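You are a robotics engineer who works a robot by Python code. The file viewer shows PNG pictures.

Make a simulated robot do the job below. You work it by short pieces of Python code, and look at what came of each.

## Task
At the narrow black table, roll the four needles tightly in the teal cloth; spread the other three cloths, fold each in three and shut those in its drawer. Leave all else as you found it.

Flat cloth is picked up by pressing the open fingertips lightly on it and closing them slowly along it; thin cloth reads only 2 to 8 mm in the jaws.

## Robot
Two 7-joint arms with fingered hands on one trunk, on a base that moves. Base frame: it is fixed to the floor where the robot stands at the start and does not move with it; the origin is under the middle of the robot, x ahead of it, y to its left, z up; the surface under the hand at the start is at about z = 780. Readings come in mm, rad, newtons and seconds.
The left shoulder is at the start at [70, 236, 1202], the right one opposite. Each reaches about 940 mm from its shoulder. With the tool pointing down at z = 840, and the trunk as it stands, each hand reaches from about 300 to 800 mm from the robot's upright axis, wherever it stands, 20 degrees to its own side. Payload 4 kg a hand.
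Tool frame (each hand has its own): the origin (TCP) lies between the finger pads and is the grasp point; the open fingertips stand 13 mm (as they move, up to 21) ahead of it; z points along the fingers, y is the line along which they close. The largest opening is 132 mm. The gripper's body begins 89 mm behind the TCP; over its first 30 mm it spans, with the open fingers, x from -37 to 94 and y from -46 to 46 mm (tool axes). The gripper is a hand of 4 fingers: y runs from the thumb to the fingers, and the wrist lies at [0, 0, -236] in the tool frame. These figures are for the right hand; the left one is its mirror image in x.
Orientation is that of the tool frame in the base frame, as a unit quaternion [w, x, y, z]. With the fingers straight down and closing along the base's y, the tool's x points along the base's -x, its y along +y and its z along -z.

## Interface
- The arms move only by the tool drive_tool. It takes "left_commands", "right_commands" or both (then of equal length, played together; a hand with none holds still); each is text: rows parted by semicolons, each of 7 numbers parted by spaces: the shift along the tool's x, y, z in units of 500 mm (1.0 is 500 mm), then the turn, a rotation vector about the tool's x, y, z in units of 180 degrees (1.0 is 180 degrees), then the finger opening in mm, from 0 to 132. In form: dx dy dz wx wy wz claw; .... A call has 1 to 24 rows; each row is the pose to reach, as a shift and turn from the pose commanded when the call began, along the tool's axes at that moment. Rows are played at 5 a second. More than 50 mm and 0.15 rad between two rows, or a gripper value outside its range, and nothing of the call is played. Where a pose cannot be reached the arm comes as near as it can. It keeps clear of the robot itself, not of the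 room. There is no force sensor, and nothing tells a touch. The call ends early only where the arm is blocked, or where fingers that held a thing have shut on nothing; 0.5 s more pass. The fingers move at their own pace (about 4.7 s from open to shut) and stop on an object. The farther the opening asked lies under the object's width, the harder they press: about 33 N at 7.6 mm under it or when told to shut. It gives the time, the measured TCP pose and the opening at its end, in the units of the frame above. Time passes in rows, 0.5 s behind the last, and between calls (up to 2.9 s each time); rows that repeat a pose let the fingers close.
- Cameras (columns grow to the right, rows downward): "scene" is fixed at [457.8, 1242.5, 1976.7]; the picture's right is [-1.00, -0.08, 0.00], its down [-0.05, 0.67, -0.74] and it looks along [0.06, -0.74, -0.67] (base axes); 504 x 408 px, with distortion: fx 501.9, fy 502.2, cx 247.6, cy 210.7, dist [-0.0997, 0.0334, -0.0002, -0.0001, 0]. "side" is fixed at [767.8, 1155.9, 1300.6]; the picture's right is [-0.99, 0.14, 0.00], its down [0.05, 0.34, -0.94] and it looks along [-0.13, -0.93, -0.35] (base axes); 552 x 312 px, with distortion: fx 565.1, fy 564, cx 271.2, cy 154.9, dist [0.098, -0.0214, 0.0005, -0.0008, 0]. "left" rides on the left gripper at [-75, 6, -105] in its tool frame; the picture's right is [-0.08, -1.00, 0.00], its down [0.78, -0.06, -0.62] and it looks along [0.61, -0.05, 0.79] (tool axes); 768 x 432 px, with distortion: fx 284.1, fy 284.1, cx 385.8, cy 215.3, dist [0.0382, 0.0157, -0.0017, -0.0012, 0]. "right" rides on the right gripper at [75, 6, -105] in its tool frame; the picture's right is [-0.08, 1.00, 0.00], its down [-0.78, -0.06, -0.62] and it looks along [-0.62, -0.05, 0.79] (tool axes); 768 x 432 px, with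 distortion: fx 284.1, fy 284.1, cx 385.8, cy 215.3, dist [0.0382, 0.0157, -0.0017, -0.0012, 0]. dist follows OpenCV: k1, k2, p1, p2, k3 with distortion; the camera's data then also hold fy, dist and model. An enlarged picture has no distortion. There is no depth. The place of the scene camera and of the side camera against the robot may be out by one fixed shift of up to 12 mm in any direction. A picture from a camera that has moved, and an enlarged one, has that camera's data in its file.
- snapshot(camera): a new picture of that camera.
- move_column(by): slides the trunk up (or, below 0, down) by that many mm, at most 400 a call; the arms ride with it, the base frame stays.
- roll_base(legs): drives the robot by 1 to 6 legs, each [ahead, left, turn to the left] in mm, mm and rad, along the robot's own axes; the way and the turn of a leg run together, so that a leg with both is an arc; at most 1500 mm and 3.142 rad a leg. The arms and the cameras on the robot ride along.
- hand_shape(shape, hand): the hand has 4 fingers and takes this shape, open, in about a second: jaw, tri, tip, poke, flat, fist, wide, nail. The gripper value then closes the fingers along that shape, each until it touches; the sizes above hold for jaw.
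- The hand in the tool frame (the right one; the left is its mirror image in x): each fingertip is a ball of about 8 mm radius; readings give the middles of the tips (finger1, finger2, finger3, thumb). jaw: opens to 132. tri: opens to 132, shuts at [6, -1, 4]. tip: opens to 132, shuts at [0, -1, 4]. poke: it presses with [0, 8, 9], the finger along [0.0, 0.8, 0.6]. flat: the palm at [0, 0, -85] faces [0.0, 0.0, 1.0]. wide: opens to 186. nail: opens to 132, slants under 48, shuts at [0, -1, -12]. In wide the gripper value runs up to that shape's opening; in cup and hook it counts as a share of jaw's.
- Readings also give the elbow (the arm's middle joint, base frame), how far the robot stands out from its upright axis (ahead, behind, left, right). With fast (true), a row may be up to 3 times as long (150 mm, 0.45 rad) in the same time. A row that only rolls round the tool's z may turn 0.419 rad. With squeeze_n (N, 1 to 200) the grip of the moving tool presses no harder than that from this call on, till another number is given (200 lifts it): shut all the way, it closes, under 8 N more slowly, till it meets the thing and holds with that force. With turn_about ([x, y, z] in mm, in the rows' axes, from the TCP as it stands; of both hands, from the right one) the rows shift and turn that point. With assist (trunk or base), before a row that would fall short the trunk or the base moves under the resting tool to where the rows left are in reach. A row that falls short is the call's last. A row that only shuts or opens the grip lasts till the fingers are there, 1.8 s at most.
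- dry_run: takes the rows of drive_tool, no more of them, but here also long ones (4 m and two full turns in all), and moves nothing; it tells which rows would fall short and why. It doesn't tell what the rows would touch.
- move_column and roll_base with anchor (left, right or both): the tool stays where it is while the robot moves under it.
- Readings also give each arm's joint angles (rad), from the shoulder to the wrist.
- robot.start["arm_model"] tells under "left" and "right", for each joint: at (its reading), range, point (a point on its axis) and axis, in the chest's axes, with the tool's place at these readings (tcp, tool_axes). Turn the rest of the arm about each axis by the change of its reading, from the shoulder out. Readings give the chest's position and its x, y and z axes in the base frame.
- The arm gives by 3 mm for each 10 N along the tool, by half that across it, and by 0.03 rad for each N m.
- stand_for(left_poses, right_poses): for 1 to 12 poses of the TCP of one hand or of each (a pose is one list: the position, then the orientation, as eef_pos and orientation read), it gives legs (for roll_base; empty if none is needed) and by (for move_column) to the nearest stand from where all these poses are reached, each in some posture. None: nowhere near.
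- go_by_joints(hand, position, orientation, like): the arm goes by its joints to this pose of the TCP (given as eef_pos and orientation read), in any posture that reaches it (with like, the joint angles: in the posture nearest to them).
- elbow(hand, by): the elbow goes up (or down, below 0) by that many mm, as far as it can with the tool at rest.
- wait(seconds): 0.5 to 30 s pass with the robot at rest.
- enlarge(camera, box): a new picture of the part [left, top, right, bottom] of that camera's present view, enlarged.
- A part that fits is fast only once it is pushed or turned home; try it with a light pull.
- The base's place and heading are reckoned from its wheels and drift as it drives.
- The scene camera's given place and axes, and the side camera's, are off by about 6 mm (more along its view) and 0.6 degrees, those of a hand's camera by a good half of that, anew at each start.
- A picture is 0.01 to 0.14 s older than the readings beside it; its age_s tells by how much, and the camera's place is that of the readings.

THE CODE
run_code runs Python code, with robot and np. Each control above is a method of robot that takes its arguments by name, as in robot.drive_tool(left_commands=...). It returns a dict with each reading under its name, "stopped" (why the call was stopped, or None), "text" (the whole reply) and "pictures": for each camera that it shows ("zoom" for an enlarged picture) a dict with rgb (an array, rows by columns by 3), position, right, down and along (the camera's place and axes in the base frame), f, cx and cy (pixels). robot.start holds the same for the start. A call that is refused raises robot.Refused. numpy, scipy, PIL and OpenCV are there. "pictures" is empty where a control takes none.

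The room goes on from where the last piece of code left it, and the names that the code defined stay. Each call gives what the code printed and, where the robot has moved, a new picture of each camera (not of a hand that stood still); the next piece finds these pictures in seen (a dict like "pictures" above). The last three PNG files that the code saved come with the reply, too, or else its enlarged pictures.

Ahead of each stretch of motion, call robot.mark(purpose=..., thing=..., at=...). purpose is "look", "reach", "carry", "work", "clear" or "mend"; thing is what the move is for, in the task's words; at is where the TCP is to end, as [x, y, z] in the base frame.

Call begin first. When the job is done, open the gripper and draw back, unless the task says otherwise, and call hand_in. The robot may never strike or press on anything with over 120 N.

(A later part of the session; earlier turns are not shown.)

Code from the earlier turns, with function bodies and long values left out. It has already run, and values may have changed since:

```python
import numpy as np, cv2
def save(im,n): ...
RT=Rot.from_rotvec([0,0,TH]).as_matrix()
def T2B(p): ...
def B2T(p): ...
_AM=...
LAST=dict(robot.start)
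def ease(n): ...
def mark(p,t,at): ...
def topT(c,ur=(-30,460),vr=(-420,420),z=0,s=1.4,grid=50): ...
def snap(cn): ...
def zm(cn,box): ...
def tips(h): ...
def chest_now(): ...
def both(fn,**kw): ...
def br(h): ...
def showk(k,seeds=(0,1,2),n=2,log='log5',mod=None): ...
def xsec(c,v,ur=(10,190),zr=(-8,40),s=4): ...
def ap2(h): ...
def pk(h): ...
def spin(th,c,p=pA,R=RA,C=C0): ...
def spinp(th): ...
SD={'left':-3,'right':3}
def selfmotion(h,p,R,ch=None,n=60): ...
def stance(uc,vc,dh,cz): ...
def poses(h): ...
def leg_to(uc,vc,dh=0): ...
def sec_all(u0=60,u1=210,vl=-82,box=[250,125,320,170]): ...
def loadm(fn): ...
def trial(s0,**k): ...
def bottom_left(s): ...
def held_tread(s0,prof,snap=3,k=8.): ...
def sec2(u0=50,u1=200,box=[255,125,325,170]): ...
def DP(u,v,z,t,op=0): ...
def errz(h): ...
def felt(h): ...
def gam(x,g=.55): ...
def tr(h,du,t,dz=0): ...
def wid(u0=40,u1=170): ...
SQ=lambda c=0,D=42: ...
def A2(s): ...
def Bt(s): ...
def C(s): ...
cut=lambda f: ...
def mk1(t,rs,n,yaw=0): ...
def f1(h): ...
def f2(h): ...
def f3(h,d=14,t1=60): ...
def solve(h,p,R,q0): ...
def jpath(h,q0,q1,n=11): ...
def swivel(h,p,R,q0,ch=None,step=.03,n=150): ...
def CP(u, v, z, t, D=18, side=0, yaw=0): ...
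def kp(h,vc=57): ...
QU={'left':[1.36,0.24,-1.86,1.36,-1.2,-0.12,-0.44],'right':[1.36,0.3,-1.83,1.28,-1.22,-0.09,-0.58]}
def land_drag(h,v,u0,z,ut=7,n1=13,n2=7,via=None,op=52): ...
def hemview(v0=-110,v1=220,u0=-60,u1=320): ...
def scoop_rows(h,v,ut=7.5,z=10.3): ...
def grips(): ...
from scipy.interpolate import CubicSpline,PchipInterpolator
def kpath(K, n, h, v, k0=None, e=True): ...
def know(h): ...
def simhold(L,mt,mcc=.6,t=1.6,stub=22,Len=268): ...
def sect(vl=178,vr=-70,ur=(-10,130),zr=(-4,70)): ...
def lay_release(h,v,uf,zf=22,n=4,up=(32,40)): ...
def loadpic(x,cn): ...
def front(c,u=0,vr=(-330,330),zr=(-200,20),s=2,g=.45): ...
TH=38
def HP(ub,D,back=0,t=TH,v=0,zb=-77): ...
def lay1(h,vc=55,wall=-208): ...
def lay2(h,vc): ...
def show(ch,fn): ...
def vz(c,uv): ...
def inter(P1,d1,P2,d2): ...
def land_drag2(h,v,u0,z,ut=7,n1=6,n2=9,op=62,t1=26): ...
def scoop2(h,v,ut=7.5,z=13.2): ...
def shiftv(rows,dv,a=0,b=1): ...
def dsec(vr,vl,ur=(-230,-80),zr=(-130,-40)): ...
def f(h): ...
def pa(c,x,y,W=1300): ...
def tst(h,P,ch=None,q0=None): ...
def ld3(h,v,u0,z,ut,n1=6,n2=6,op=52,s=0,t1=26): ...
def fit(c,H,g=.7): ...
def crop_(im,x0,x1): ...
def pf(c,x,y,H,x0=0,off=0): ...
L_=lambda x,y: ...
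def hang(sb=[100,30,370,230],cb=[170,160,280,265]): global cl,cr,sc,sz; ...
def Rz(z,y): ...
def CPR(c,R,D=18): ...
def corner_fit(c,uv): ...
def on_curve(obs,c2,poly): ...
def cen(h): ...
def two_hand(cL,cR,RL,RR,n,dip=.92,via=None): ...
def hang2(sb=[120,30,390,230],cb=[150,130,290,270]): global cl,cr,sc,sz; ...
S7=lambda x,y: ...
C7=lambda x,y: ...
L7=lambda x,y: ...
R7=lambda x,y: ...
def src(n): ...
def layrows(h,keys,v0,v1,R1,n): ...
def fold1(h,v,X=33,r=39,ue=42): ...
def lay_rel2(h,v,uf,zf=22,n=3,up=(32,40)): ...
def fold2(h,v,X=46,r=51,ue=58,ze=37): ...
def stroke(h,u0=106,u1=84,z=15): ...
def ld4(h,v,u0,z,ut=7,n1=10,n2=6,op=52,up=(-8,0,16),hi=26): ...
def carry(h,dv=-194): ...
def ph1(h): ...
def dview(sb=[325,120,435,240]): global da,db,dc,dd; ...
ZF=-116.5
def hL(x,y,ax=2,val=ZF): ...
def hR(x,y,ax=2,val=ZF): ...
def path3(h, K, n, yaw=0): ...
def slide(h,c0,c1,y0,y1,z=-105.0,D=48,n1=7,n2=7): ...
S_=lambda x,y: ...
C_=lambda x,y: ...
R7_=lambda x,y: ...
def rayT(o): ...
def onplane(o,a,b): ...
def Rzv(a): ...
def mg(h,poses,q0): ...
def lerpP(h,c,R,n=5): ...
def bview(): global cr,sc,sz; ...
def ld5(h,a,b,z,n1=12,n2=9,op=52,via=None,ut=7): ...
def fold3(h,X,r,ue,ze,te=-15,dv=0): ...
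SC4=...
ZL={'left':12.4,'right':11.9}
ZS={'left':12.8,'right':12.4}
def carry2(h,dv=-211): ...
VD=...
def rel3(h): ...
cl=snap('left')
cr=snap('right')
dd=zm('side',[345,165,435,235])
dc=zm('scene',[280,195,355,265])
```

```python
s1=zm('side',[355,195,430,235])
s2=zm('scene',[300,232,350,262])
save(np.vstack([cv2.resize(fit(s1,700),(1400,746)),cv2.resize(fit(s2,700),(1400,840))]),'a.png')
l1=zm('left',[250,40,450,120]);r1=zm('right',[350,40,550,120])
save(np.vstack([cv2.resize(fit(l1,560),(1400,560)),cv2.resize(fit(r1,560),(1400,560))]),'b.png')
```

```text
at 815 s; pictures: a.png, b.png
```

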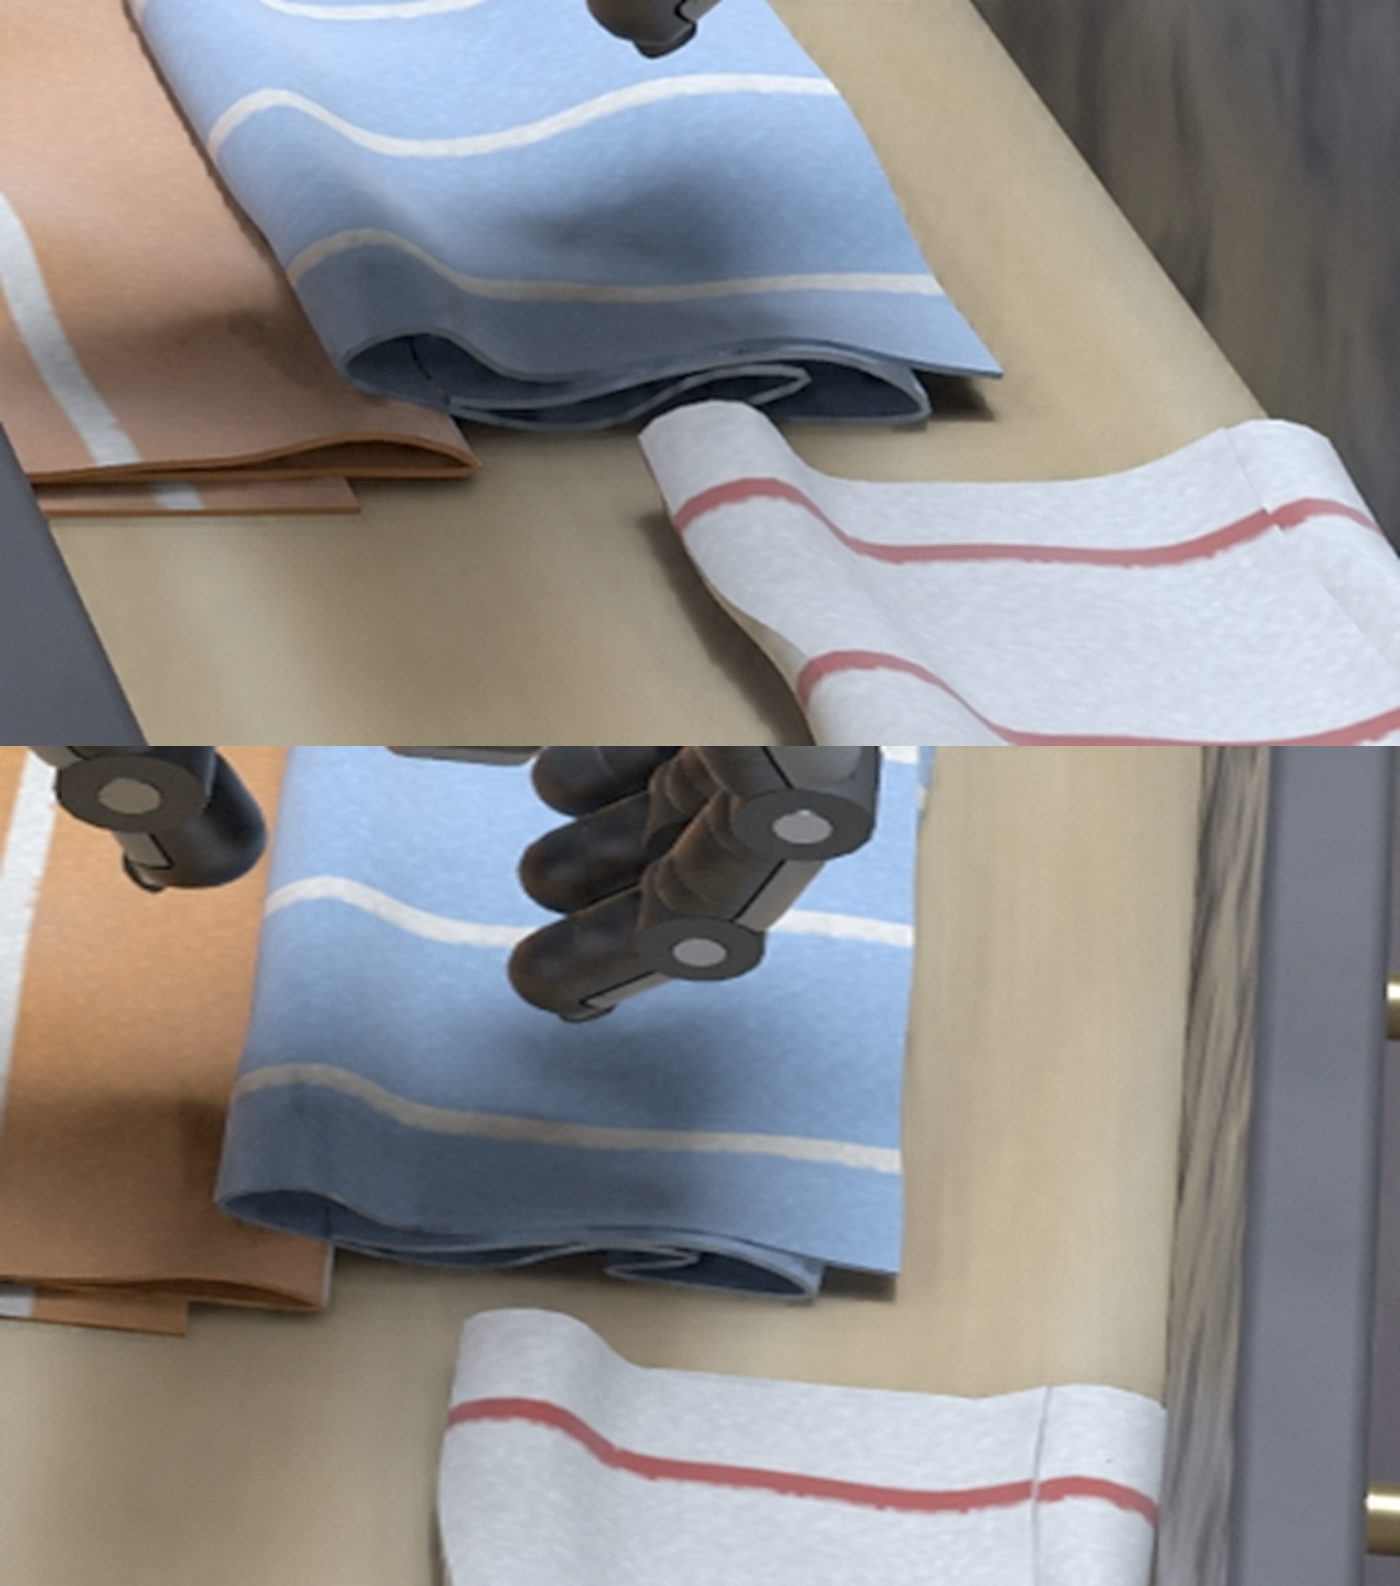

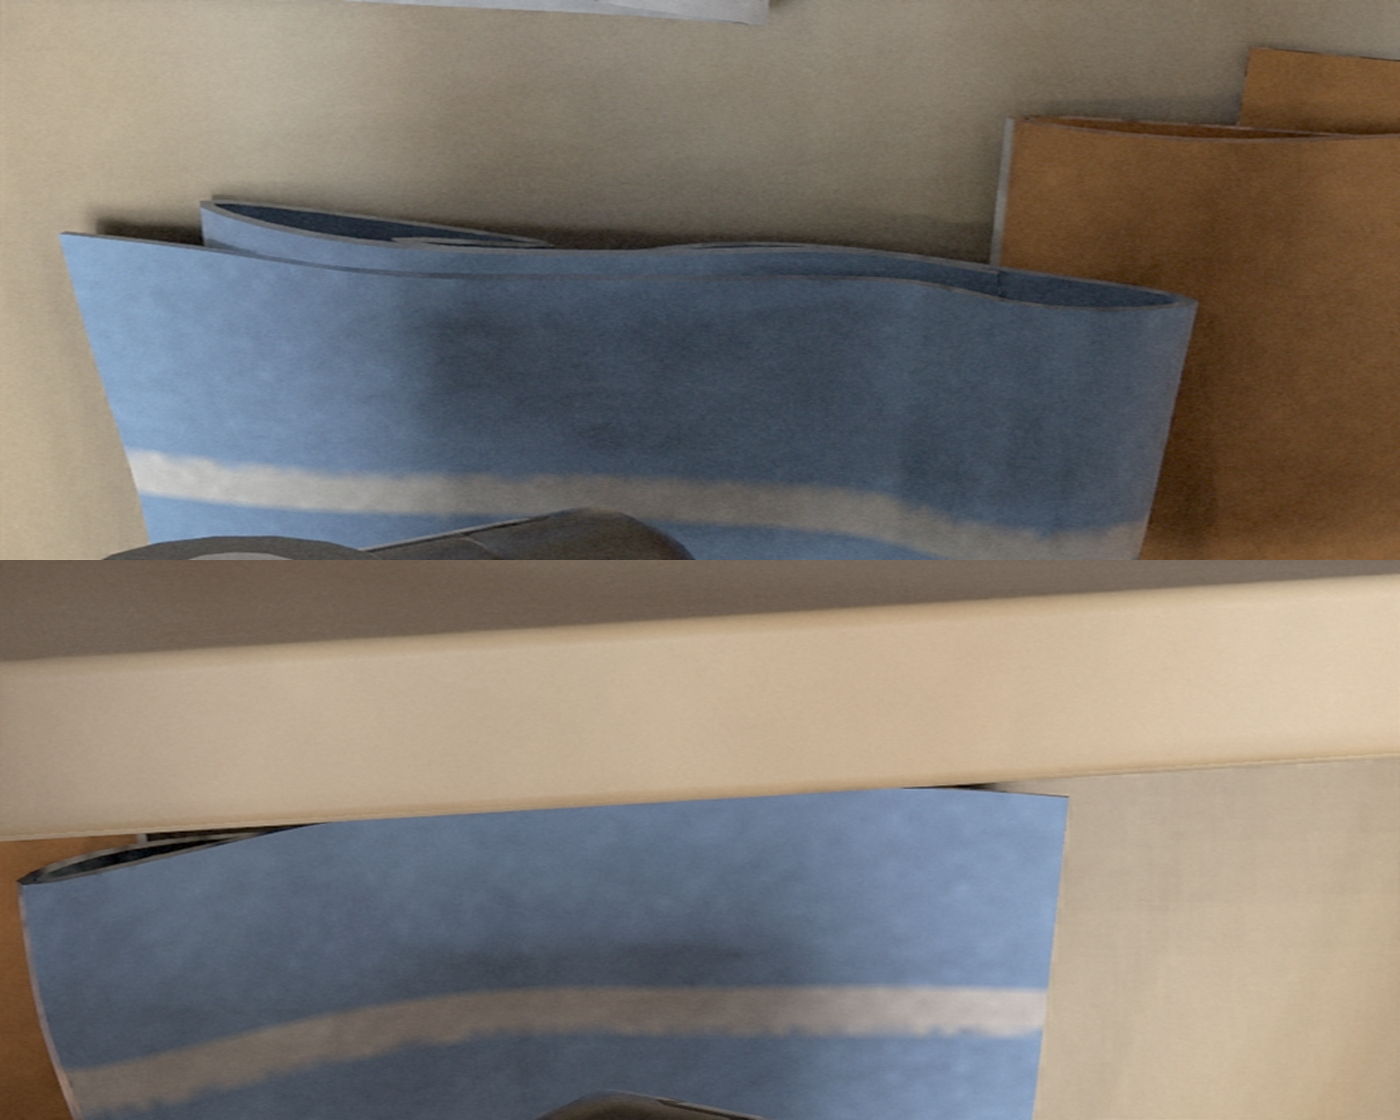

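```python
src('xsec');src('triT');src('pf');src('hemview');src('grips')
x1=xsec(s1,-13,(-200,-75),(-130,-85),11);x2=xsec(s2,-13,(-200,-75),(-130,-85),11)
save(np.vstack([x1,x2]),'a.png')
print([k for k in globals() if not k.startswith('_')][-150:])
```

```text
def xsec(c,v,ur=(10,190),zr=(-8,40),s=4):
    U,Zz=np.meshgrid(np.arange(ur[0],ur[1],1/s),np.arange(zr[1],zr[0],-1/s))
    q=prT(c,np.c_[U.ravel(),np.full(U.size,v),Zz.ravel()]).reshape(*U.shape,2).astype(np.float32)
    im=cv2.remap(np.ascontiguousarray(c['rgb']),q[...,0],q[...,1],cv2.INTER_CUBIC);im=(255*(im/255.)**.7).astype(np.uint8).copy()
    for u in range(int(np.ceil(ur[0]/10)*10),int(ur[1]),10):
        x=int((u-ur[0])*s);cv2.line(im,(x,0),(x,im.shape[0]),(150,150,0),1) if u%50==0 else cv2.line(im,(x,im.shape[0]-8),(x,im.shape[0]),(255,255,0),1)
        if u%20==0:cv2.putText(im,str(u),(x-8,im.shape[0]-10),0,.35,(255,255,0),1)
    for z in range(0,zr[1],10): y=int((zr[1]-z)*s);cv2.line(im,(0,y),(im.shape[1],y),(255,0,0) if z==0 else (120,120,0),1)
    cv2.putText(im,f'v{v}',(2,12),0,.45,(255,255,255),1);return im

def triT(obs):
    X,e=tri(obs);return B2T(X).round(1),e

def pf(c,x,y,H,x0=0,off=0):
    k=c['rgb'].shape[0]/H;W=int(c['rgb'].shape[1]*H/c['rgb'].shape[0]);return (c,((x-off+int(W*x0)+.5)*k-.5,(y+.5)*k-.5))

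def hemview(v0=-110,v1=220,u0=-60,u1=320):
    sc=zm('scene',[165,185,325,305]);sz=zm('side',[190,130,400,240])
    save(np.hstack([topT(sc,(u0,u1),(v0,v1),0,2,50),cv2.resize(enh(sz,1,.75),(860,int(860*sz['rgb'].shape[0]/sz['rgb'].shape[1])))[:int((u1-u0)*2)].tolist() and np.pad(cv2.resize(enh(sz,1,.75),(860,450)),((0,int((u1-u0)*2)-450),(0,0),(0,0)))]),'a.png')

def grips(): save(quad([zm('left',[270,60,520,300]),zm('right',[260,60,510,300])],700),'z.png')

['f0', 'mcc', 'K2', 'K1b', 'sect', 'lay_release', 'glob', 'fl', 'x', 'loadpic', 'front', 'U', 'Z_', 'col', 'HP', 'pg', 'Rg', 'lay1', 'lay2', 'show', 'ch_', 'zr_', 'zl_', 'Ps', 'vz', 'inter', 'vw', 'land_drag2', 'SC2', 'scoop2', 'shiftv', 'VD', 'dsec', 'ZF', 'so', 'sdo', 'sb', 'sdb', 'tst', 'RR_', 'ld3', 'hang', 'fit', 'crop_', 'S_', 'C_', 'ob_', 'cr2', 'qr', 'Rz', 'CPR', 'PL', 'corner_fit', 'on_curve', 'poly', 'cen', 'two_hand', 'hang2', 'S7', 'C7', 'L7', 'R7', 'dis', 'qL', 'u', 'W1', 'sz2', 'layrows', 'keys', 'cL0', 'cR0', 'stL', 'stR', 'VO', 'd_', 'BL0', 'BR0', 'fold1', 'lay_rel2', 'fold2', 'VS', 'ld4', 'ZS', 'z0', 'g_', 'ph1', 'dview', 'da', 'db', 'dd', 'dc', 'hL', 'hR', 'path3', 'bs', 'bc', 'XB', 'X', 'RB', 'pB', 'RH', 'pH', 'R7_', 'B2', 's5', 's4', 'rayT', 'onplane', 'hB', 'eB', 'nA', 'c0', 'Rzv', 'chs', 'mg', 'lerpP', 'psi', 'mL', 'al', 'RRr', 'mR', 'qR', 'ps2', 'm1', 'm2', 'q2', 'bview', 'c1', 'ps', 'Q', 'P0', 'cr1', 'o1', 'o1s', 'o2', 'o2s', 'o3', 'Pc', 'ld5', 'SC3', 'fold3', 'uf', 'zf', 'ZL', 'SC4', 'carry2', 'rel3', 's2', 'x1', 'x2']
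at 815 s; pictures: a.png
```

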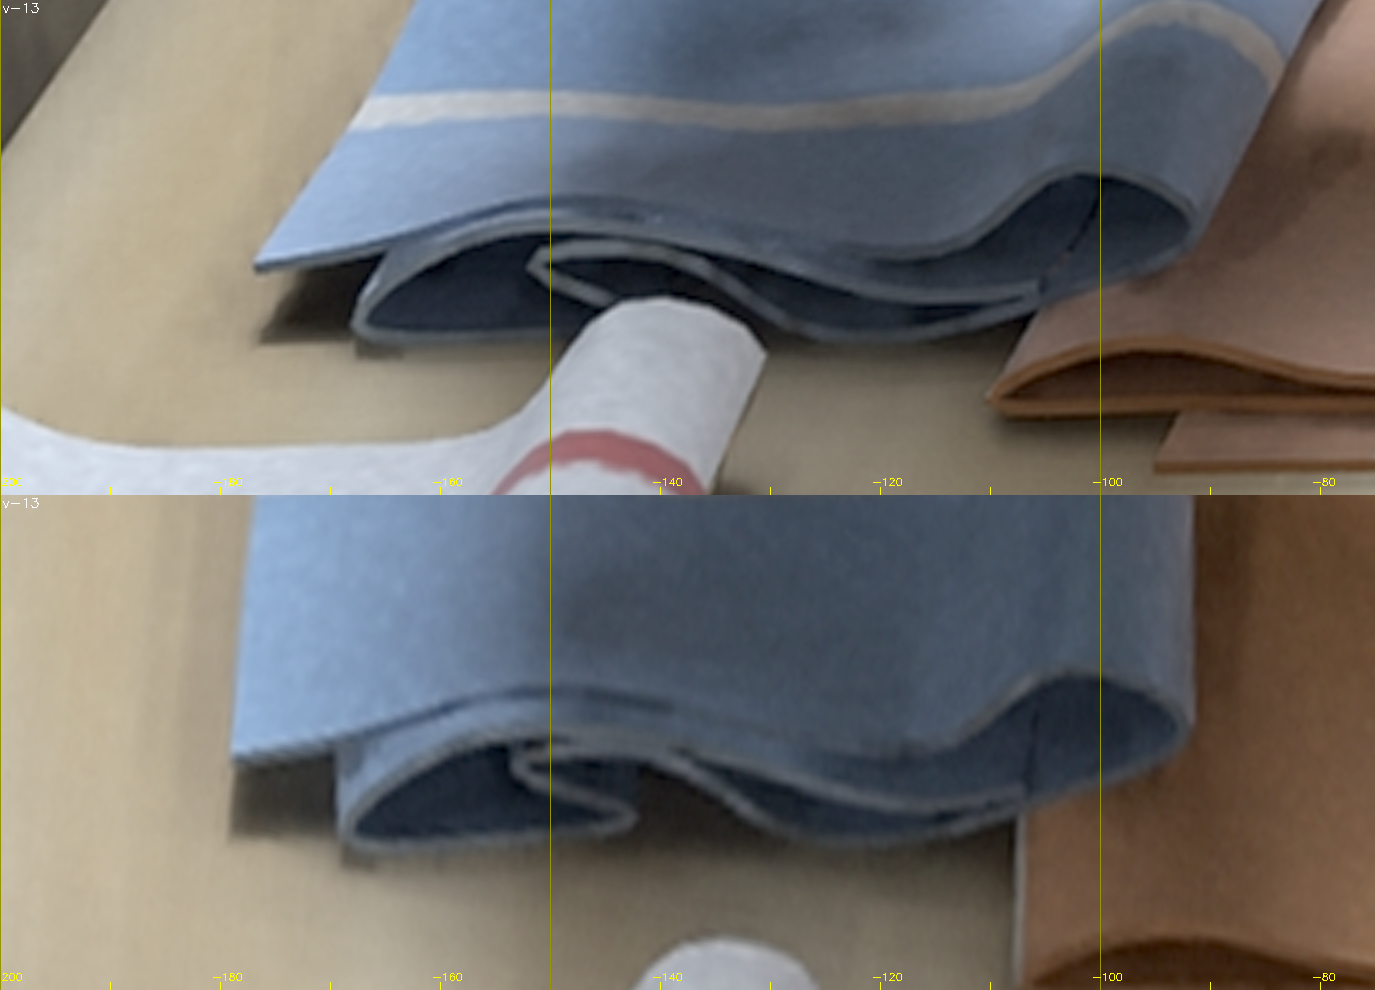

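```python
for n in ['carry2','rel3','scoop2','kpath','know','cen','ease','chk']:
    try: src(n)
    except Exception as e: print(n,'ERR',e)
print(SC4,ZL,ZS,ZF)
sA=zm('side',[345,160,430,225])
save(fit(sA,1100),'a.png')
dl=zm('left',[200,20,520,300]);dr=zm('right',[270,20,590,300])
save(np.hstack([topT(dl,(-215,-60),(-200,20),-106,4,20),topT(dr,(-215,-60),(-290,-70),-106,4,20)]),'b.png')
```

```text
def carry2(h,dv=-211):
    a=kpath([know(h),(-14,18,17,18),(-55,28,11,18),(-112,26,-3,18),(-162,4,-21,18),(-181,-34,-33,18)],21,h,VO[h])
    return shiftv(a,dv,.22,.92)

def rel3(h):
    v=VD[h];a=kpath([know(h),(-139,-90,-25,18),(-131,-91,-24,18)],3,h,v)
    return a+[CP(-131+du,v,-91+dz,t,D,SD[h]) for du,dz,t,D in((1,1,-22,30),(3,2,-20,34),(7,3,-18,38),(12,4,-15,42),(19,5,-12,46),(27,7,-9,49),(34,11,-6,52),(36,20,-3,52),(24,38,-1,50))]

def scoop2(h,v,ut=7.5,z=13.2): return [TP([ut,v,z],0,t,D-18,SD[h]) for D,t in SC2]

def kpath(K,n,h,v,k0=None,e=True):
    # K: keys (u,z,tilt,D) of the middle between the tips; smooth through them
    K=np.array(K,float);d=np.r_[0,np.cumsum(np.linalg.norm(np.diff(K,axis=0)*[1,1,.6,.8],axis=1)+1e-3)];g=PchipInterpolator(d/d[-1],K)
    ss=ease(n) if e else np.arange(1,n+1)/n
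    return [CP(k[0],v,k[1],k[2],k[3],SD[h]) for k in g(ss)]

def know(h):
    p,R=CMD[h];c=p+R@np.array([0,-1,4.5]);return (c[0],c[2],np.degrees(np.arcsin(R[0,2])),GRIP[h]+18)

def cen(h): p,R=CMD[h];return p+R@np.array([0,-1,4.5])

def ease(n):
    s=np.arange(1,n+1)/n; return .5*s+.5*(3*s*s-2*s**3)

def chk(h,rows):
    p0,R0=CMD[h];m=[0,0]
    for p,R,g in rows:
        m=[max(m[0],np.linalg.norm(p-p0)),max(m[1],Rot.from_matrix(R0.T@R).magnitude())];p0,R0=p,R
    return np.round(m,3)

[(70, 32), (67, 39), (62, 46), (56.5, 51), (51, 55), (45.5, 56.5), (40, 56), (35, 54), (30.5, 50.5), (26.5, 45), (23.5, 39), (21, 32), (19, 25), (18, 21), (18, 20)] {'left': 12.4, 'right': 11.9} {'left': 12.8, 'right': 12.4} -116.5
at 815 s; pictures: a.png, b.png
```

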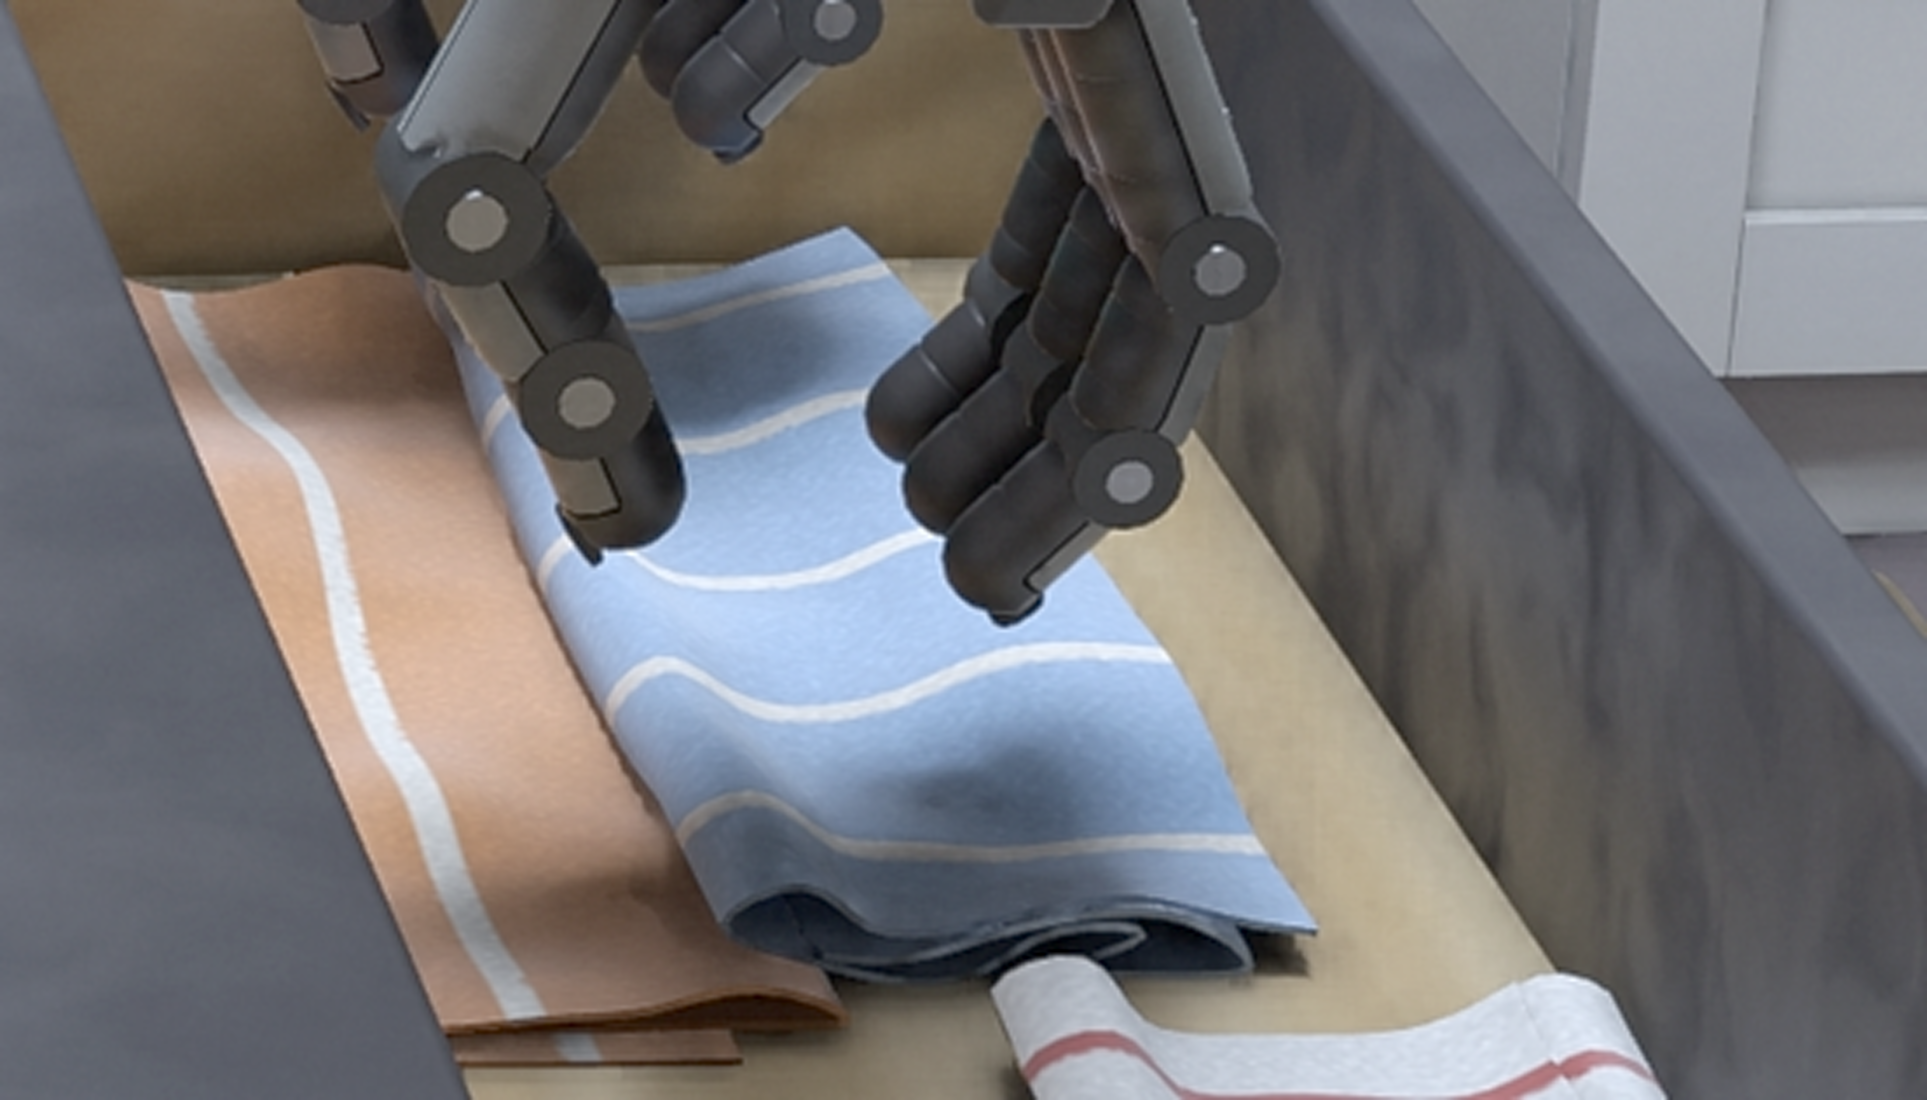

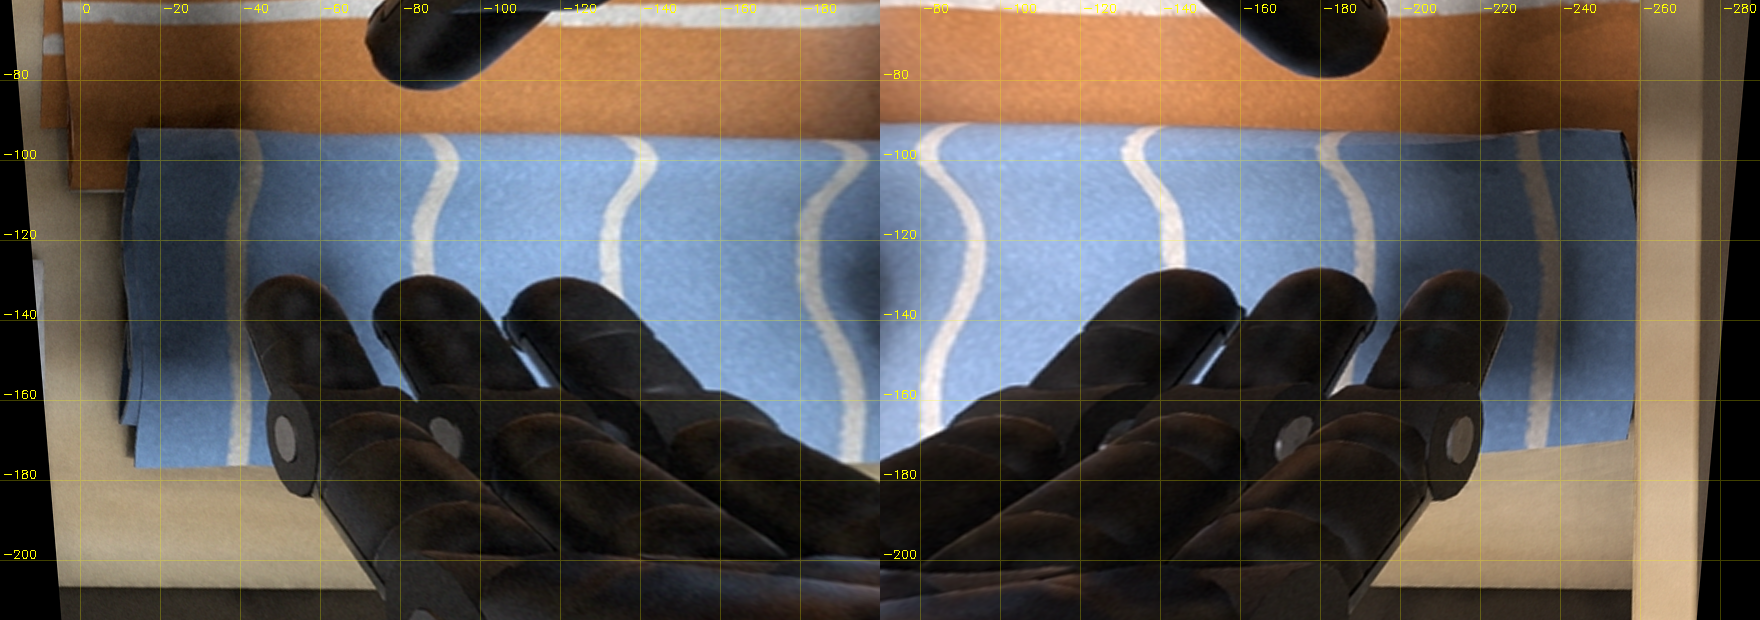

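```python
ims=[xsec(sA,v,(-200,-75),(-125,-80),6) for v in(-13,-39,-87,-136,-185,-233,-257)]
ims.append(np.zeros_like(ims[0]))
save(np.vstack([np.hstack(ims[i:i+2]) for i in range(0,8,2)]),'a.png')
print(B2T(sA['position']),B2T(s2['position']),B2T(dl['position']),B2T(dr['position']))
sB=zm('scene',[320,190,350,250]);save(fit(sB,1200),'b.png')
```

```text
[ 222.539 1191.803  504.343] [ -93.818 1248.085 1184.318] [-111.789   32.937   54.517] [-110.689 -303.427   50.938]
at 815 s; pictures: a.png, b.png
```

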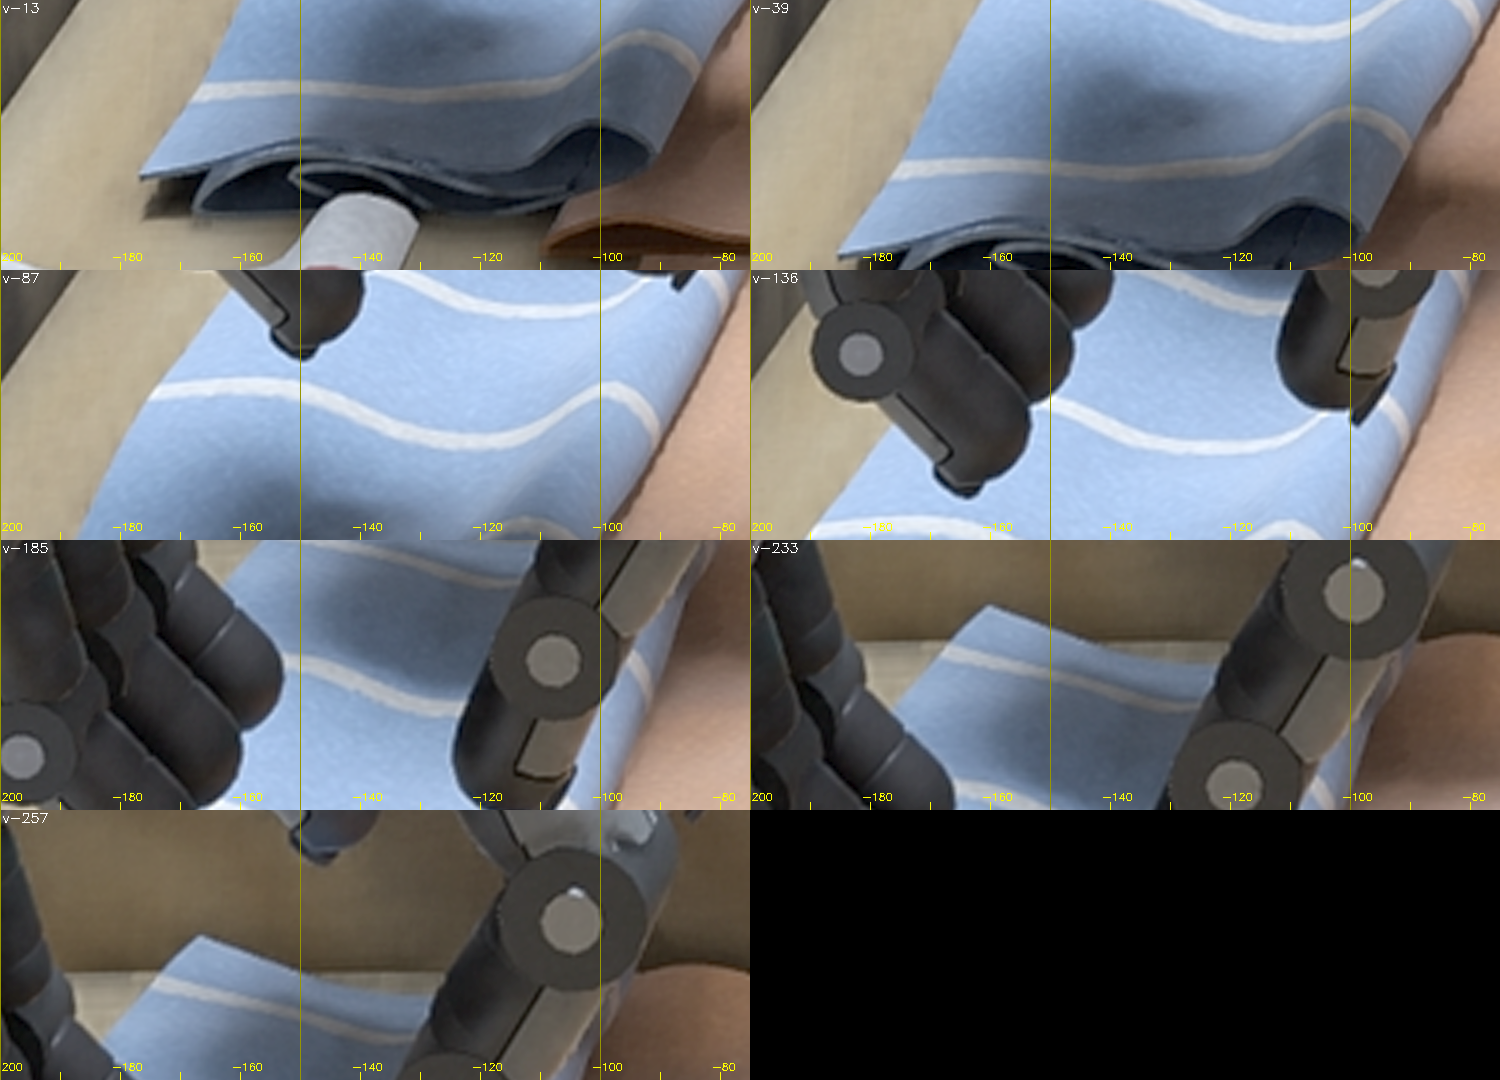

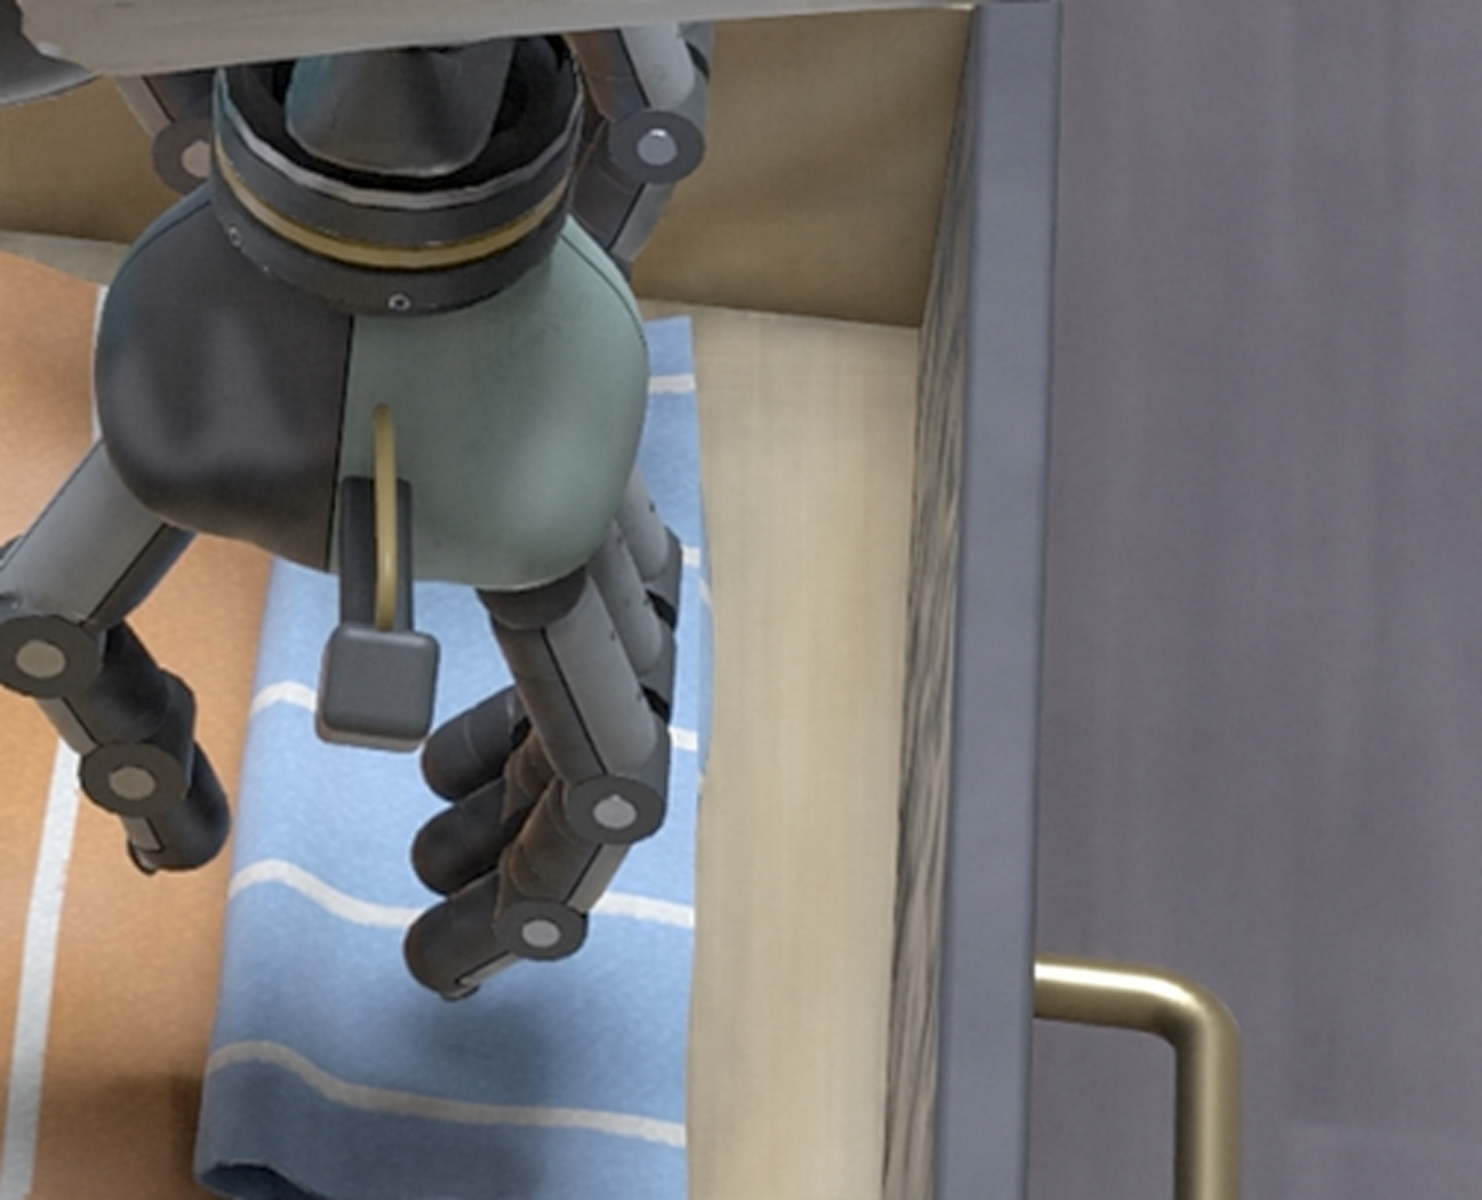

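```python
print(TH,SD,QU)
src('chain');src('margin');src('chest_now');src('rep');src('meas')
r0=robot.snapshot(camera='scene');print(r0['text'][:1500])
```

```text
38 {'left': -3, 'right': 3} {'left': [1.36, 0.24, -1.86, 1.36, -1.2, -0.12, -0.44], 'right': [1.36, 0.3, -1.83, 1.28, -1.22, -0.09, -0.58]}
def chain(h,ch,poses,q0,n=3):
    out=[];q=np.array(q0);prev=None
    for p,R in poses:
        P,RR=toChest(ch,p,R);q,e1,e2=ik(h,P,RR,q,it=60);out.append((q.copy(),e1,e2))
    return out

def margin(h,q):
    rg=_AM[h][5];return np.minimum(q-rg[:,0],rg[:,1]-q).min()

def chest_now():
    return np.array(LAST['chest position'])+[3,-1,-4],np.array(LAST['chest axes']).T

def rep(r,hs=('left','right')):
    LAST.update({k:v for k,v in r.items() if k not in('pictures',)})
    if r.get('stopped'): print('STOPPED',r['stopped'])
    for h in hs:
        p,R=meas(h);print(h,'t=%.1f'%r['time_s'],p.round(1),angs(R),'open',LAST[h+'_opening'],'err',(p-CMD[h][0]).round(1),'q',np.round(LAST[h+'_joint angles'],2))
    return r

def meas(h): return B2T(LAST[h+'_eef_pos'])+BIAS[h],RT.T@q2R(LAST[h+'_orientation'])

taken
at 815 s; pictures: none, as the robot has not moved
```

```python
print({h:np.round(LAST[h+'_joint angles'],2) for h in('left','right')}, {k:v for k,v in LAST.items() if 'elbow' in k or 'stands' in k or 'ahead' in k})
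print(_AM['right'][5])
def keyrows(h,K,n):
    K=np.array(K,float);d=np.r_[0,np.cumsum(np.linalg.norm(np.diff(K,axis=0)*[1,1,1,1.5,.3,1.5,1.5],axis=1)+1e-3)];g=PchipInterpolator(d/d[-1],K)
    return [CP(k[0],k[1],k[2],k[3],k[4],k[5],k[6]) for k in g(ease(n))]
def hk(h): c=cen(h);k=know(h);return [*c,k[2],k[3],SD[h],0]
for h in('right','left'):
  for t in(15,22,30,38):
    a=np.radians(t);ug,zg=-260+8*np.sin(a)-1,-77-8*np.cos(a);v0=cen(h)[1]
    K=[hk(h),(-120,v0*.92,-5,2,46,SD[h]*.7,0),(-185,v0*.55,25,t*.4,44,0,0),(-252,v0*.12,10,t*.85,42,0,0),(-265,0,-35,t,42,0,0),(ug,0,zg,t,40,0,0)]
    rows=keyrows(h,K,20)+[HP(u,18,0,t) for u in np.linspace(-250,-25,10)]
    print(t,end=' ');c=tst(h,rows,q0=LAST[h+'_joint angles']);print('   at handle',c[19][0].round(2))
```

```text
{'left': array([ 1.22, -0.14, -2.05,  1.56, -1.08, -0.34,  0.12]), 'right': array([ 1.2 ,  1.04, -2.07,  2.06, -0.85, -0.48, -0.71])} {'left_elbow': [427.0, 200.0, 1179.9], 'right_elbow': [237.1, -466.9, 1225.8], 'stands out': [460.0, 290.0, 300.0, 600.0]}
[[-1.152  2.967]
 [-0.401  2.566]
 [-2.566  2.566]
 [ 0.035  2.513]
 [-1.466  1.466]
 [-2.007  2.007]
 [-3.002  3.002]]
15 right [0.42, 0.36, 0.3, 0.25, 0.2, 0.15, 0.1, 0.06, 0.04, 0.03, 0.04, 0.07, 0.02, -11, -25, -26, -14, 0.02, 0.02, 0.02, 0.02, 0.04, 0.08, 0.12, 0.15, 0.2, 0.23, 0.27, 0.3, 0.32] [ 0.79  0.42 -1.59  1.74 -1.14 -0.99 -0.47]
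   at handle [ 0.97 -0.21 -2.47  2.   -1.45 -1.01  0.97]
22 right [0.42, 0.36, 0.3, 0.25, 0.2, 0.14, 0.09, 0.05, 0.03, 0.02, 0.04, -15, -55, -84, -94, -86, -69, -57, -53, -54, -49, -25, 0.02, 0.02, 0.34, 0.55, 0.57, 0.61, 0.65, 0.7] [ 0.47  0.5  -1.33  1.82 -0.73 -1.27 -1.08]
   at handle [ 0.95 -0.38 -2.55  1.95 -1.45 -0.96  1.35]
30 right [0.42, 0.36, 0.3, 0.25, 0.19, 0.13, 0.08, 0.04, 0.02, 0.02, -39, -75, -125, -159, -169, -161, -144, -129, -118, -111, -103, -85, -71, -62, -12, 0.51, 0.57, 0.6, 0.63, 0.66] [ 0.75  0.5  -1.8   1.85 -0.4  -1.29 -0.98]
   at handle [ 0.83 -0.38 -2.55  1.83 -1.45 -0.91  1.65]
38 right [0.42, 0.36, 0.3, 0.25, 0.19, 0.12, 0.07, 0.03, -3, -69, -84, -146, -200, -229, -235, -232, -219, -206, -194, -185, -174, -148, -126, -108, -95, 0.4, 0.41, 0.38, 0.36, 0.37] [ 1.01  0.31 -2.19  1.83 -0.5  -1.35 -0.49]
   at handle [ 0.66 -0.38 -2.55  1.62 -1.45 -0.86  1.87]
15 left [0.26, 0.24, 0.24, 0.23, 0.23, 0.21, 0.17, 0.12, 0.08, 0.03, -8, -29, -42, -50, -51, -44, -35, -24, -12, 0.02, 0.02, 0.02, 0.05, 0.08, 0.11, 0.14, 0.16, 0.19, 0.21, 0.24] [ 0.83  0.09 -1.63  1.48 -1.23 -0.97 -0.33]
   at handle [ 0.92 -0.38 -2.33  1.75 -1.45 -0.86  0.84]
22 left [0.26, 0.24, 0.24, 0.23, 0.23, 0.2, 0.15, 0.1, 0.04, -8, -39, -67, -89, -107, -119, -116, -105, -92, -77, -64, -52, -25, -3, 0.02, 0.02, 0.05, 0.11, 0.55, 0.61, 0.61] [ 0.47  0.21 -1.34  1.6  -0.73 -1.37 -1.08]
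   at handle [ 0.88 -0.38 -2.45  1.69 -1.45 -0.89  1.08]
30 left [0.26, 0.24, 0.24, 0.23, 0.22, 0.19, 0.13, 0.06, -6, -36, -76, -118, -157, -203, -217, -198, -178, -160, -143, 0.02, 0.24, 0.28, 0.33, 0.37, 0.42, 0.46, 0.51, 0.55, 0.59, 0.61] [ 0.65  0.21 -1.66  1.62 -0.59 -1.37 -0.91]
   at handle [ 0.18  0.07 -1.65  1.66 -1.45 -1.92 -0.04]
38 left [0.26, 0.24, 0.24, 0.23, 0.22, 0.19, 0.11, 0.02, -23, -65, -118, -186, -260, -275, -272, -264, 0.03, 0.07, 0.11, 0.13, 0.15, 0.19, 0.23, 0.28, 0.33, 0.38, 0.44, 0.49, 0.52, 0.53] [ 0.8   0.13 -1.92  1.61 -0.57 -1.41 -0.65]
   at handle [ 0.43  0.02 -2.07  1.69 -0.79 -1.88 -0.3 ]
at 815 s; pictures: none, as the robot has not moved
```

```python
cp,cR=chest_now();print(cp,RT.T@cR,B2T(cp),T2B([0,0,0]),[k for k in LAST if k!='text'])
print({k:LAST[k] for k in LAST if 'base' in k})
for back in(160,220,280):
 ch=(cp-cR[:,0]*back,cR)
 for h in('right','left'):
  for t in(34,):
    a=np.radians(t);ug,zg=-260+8*np.sin(a)-1,-77-8*np.cos(a);v0=cen(h)[1]
    K=[(-107-back+30,v0,25,8,44,SD[h],0),((-77-back-268)/2,v0*.35,12,t*.7,42,0,0),(-267,0,-35,t,42,0,0),(ug,0,zg,t,40,0,0)]
    rows=keyrows(h,K,10)+[HP(u,18,0,t) for u in np.linspace(-250,-25,8)]
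    print(back,t,end=' ');c=tst(h,rows,ch=ch,q0=LAST[h+'_joint angles']);print('   at handle',c[9][0].round(2))
save(fit(snap('scene'),1200),'a.png')
```

```text
[  38.4   69.8 1307.4] [[ 1.     0.     0.003]
 [-0.     1.    -0.002]
 [-0.003  0.002  1.   ]] [-409.337   52.501  511.4  ] [441.832 -17.122 796.   ] ['stopped', 'time_s', 'left_eef_pos', 'left_orientation', 'left_opening', 'left_shape', 'left_fingertips', 'left_joint angles', 'left_elbow', 'right_eef_pos', 'right_orientation', 'right_opening', 'right_shape', 'right_fingertips', 'right_joint angles', 'right_elbow', 'trunk travel left (down, up)', 'robot x, y, heading', 'stands out', 'chest position', 'chest axes', 'pictures', 'arm_model', "left joints allow a turn about the tool's z of", 'stopped in row 8 (left hand)', "right joints allow a turn about the tool's z of", 'stopped in row 10 (left hand)', 'stopped in row 4 (right hand)', 'stopped in row 3 (left hand)', 'right hand out of reach, approached as far as the arm can']
{}
160 34 right [0.21, 0.19, 0.18, 0.19, 0.12, 0.02, -24, -35, -8, 0.47, 0.46, 0.46, 0.53, 0.66, 0.77, 0.84, 0.87, 0.83] [ 0.68  0.43 -1.46  1.5  -0.27 -1.07 -1.43]
   at handle [ 0.87  0.3  -2.09  1.89 -0.9  -1.46 -0.17]
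160 34 left [0.2, 0.15, 0.09, 0.03, -26, -42, -31, -12, 0.44, 0.48, 0.5, 0.56, 0.58, 0.59, 0.6, 0.59, 0.57, 0.55] [ 0.73  0.14 -1.52  1.28 -0.34 -1.12 -1.32]
   at handle [ 0.66  0.14 -1.86  1.69 -0.76 -1.53 -0.53]
220 34 right [0.22, 0.2, 0.2, 0.22, 0.16, 0.1, 0.03, 0.3, 0.58, 0.49, 0.53, 0.65, 0.76, 0.83, 0.87, 0.84, 0.8, 0.75] [ 0.72  0.35 -1.38  1.3  -0.34 -0.96 -1.47]
   at handle [ 0.92  0.39 -2.07  1.86 -0.49 -1.34 -0.63]
220 34 left [0.2, 0.16, 0.12, 0.08, 0.03, 0.02, -6, 0.54, 0.57, 0.57, 0.58, 0.59, 0.6, 0.59, 0.58, 0.55, 0.51, 0.46] [ 0.78  0.06 -1.46  1.06 -0.36 -0.99 -1.38]
   at handle [ 0.73  0.17 -1.82  1.64 -0.6  -1.41 -0.73]
280 34 right [0.23, 0.22, 0.24, 0.24, 0.2, 0.16, 0.44, 0.61, 0.67, 0.74, 0.76, 0.82, 0.87, 0.84, 0.8, 0.75, 0.7, 0.64] [ 0.78  0.24 -1.32  1.05 -0.36 -0.83 -1.55]
   at handle [ 0.77  0.5  -1.83  1.77 -0.17 -1.25 -1.18]
280 34 left [0.21, 0.19, 0.16, 0.13, 0.1, 0.08, 0.48, 0.6, 0.6, 0.6, 0.6, 0.6, 0.58, 0.55, 0.52, 0.47, 0.41, 0.33] [ 0.84 -0.07 -1.4   0.73 -0.34 -0.82 -1.49]
   at handle [ 0.74  0.19 -1.73  1.55 -0.45 -1.31 -0.98]
at 815 s; pictures: a.png
```

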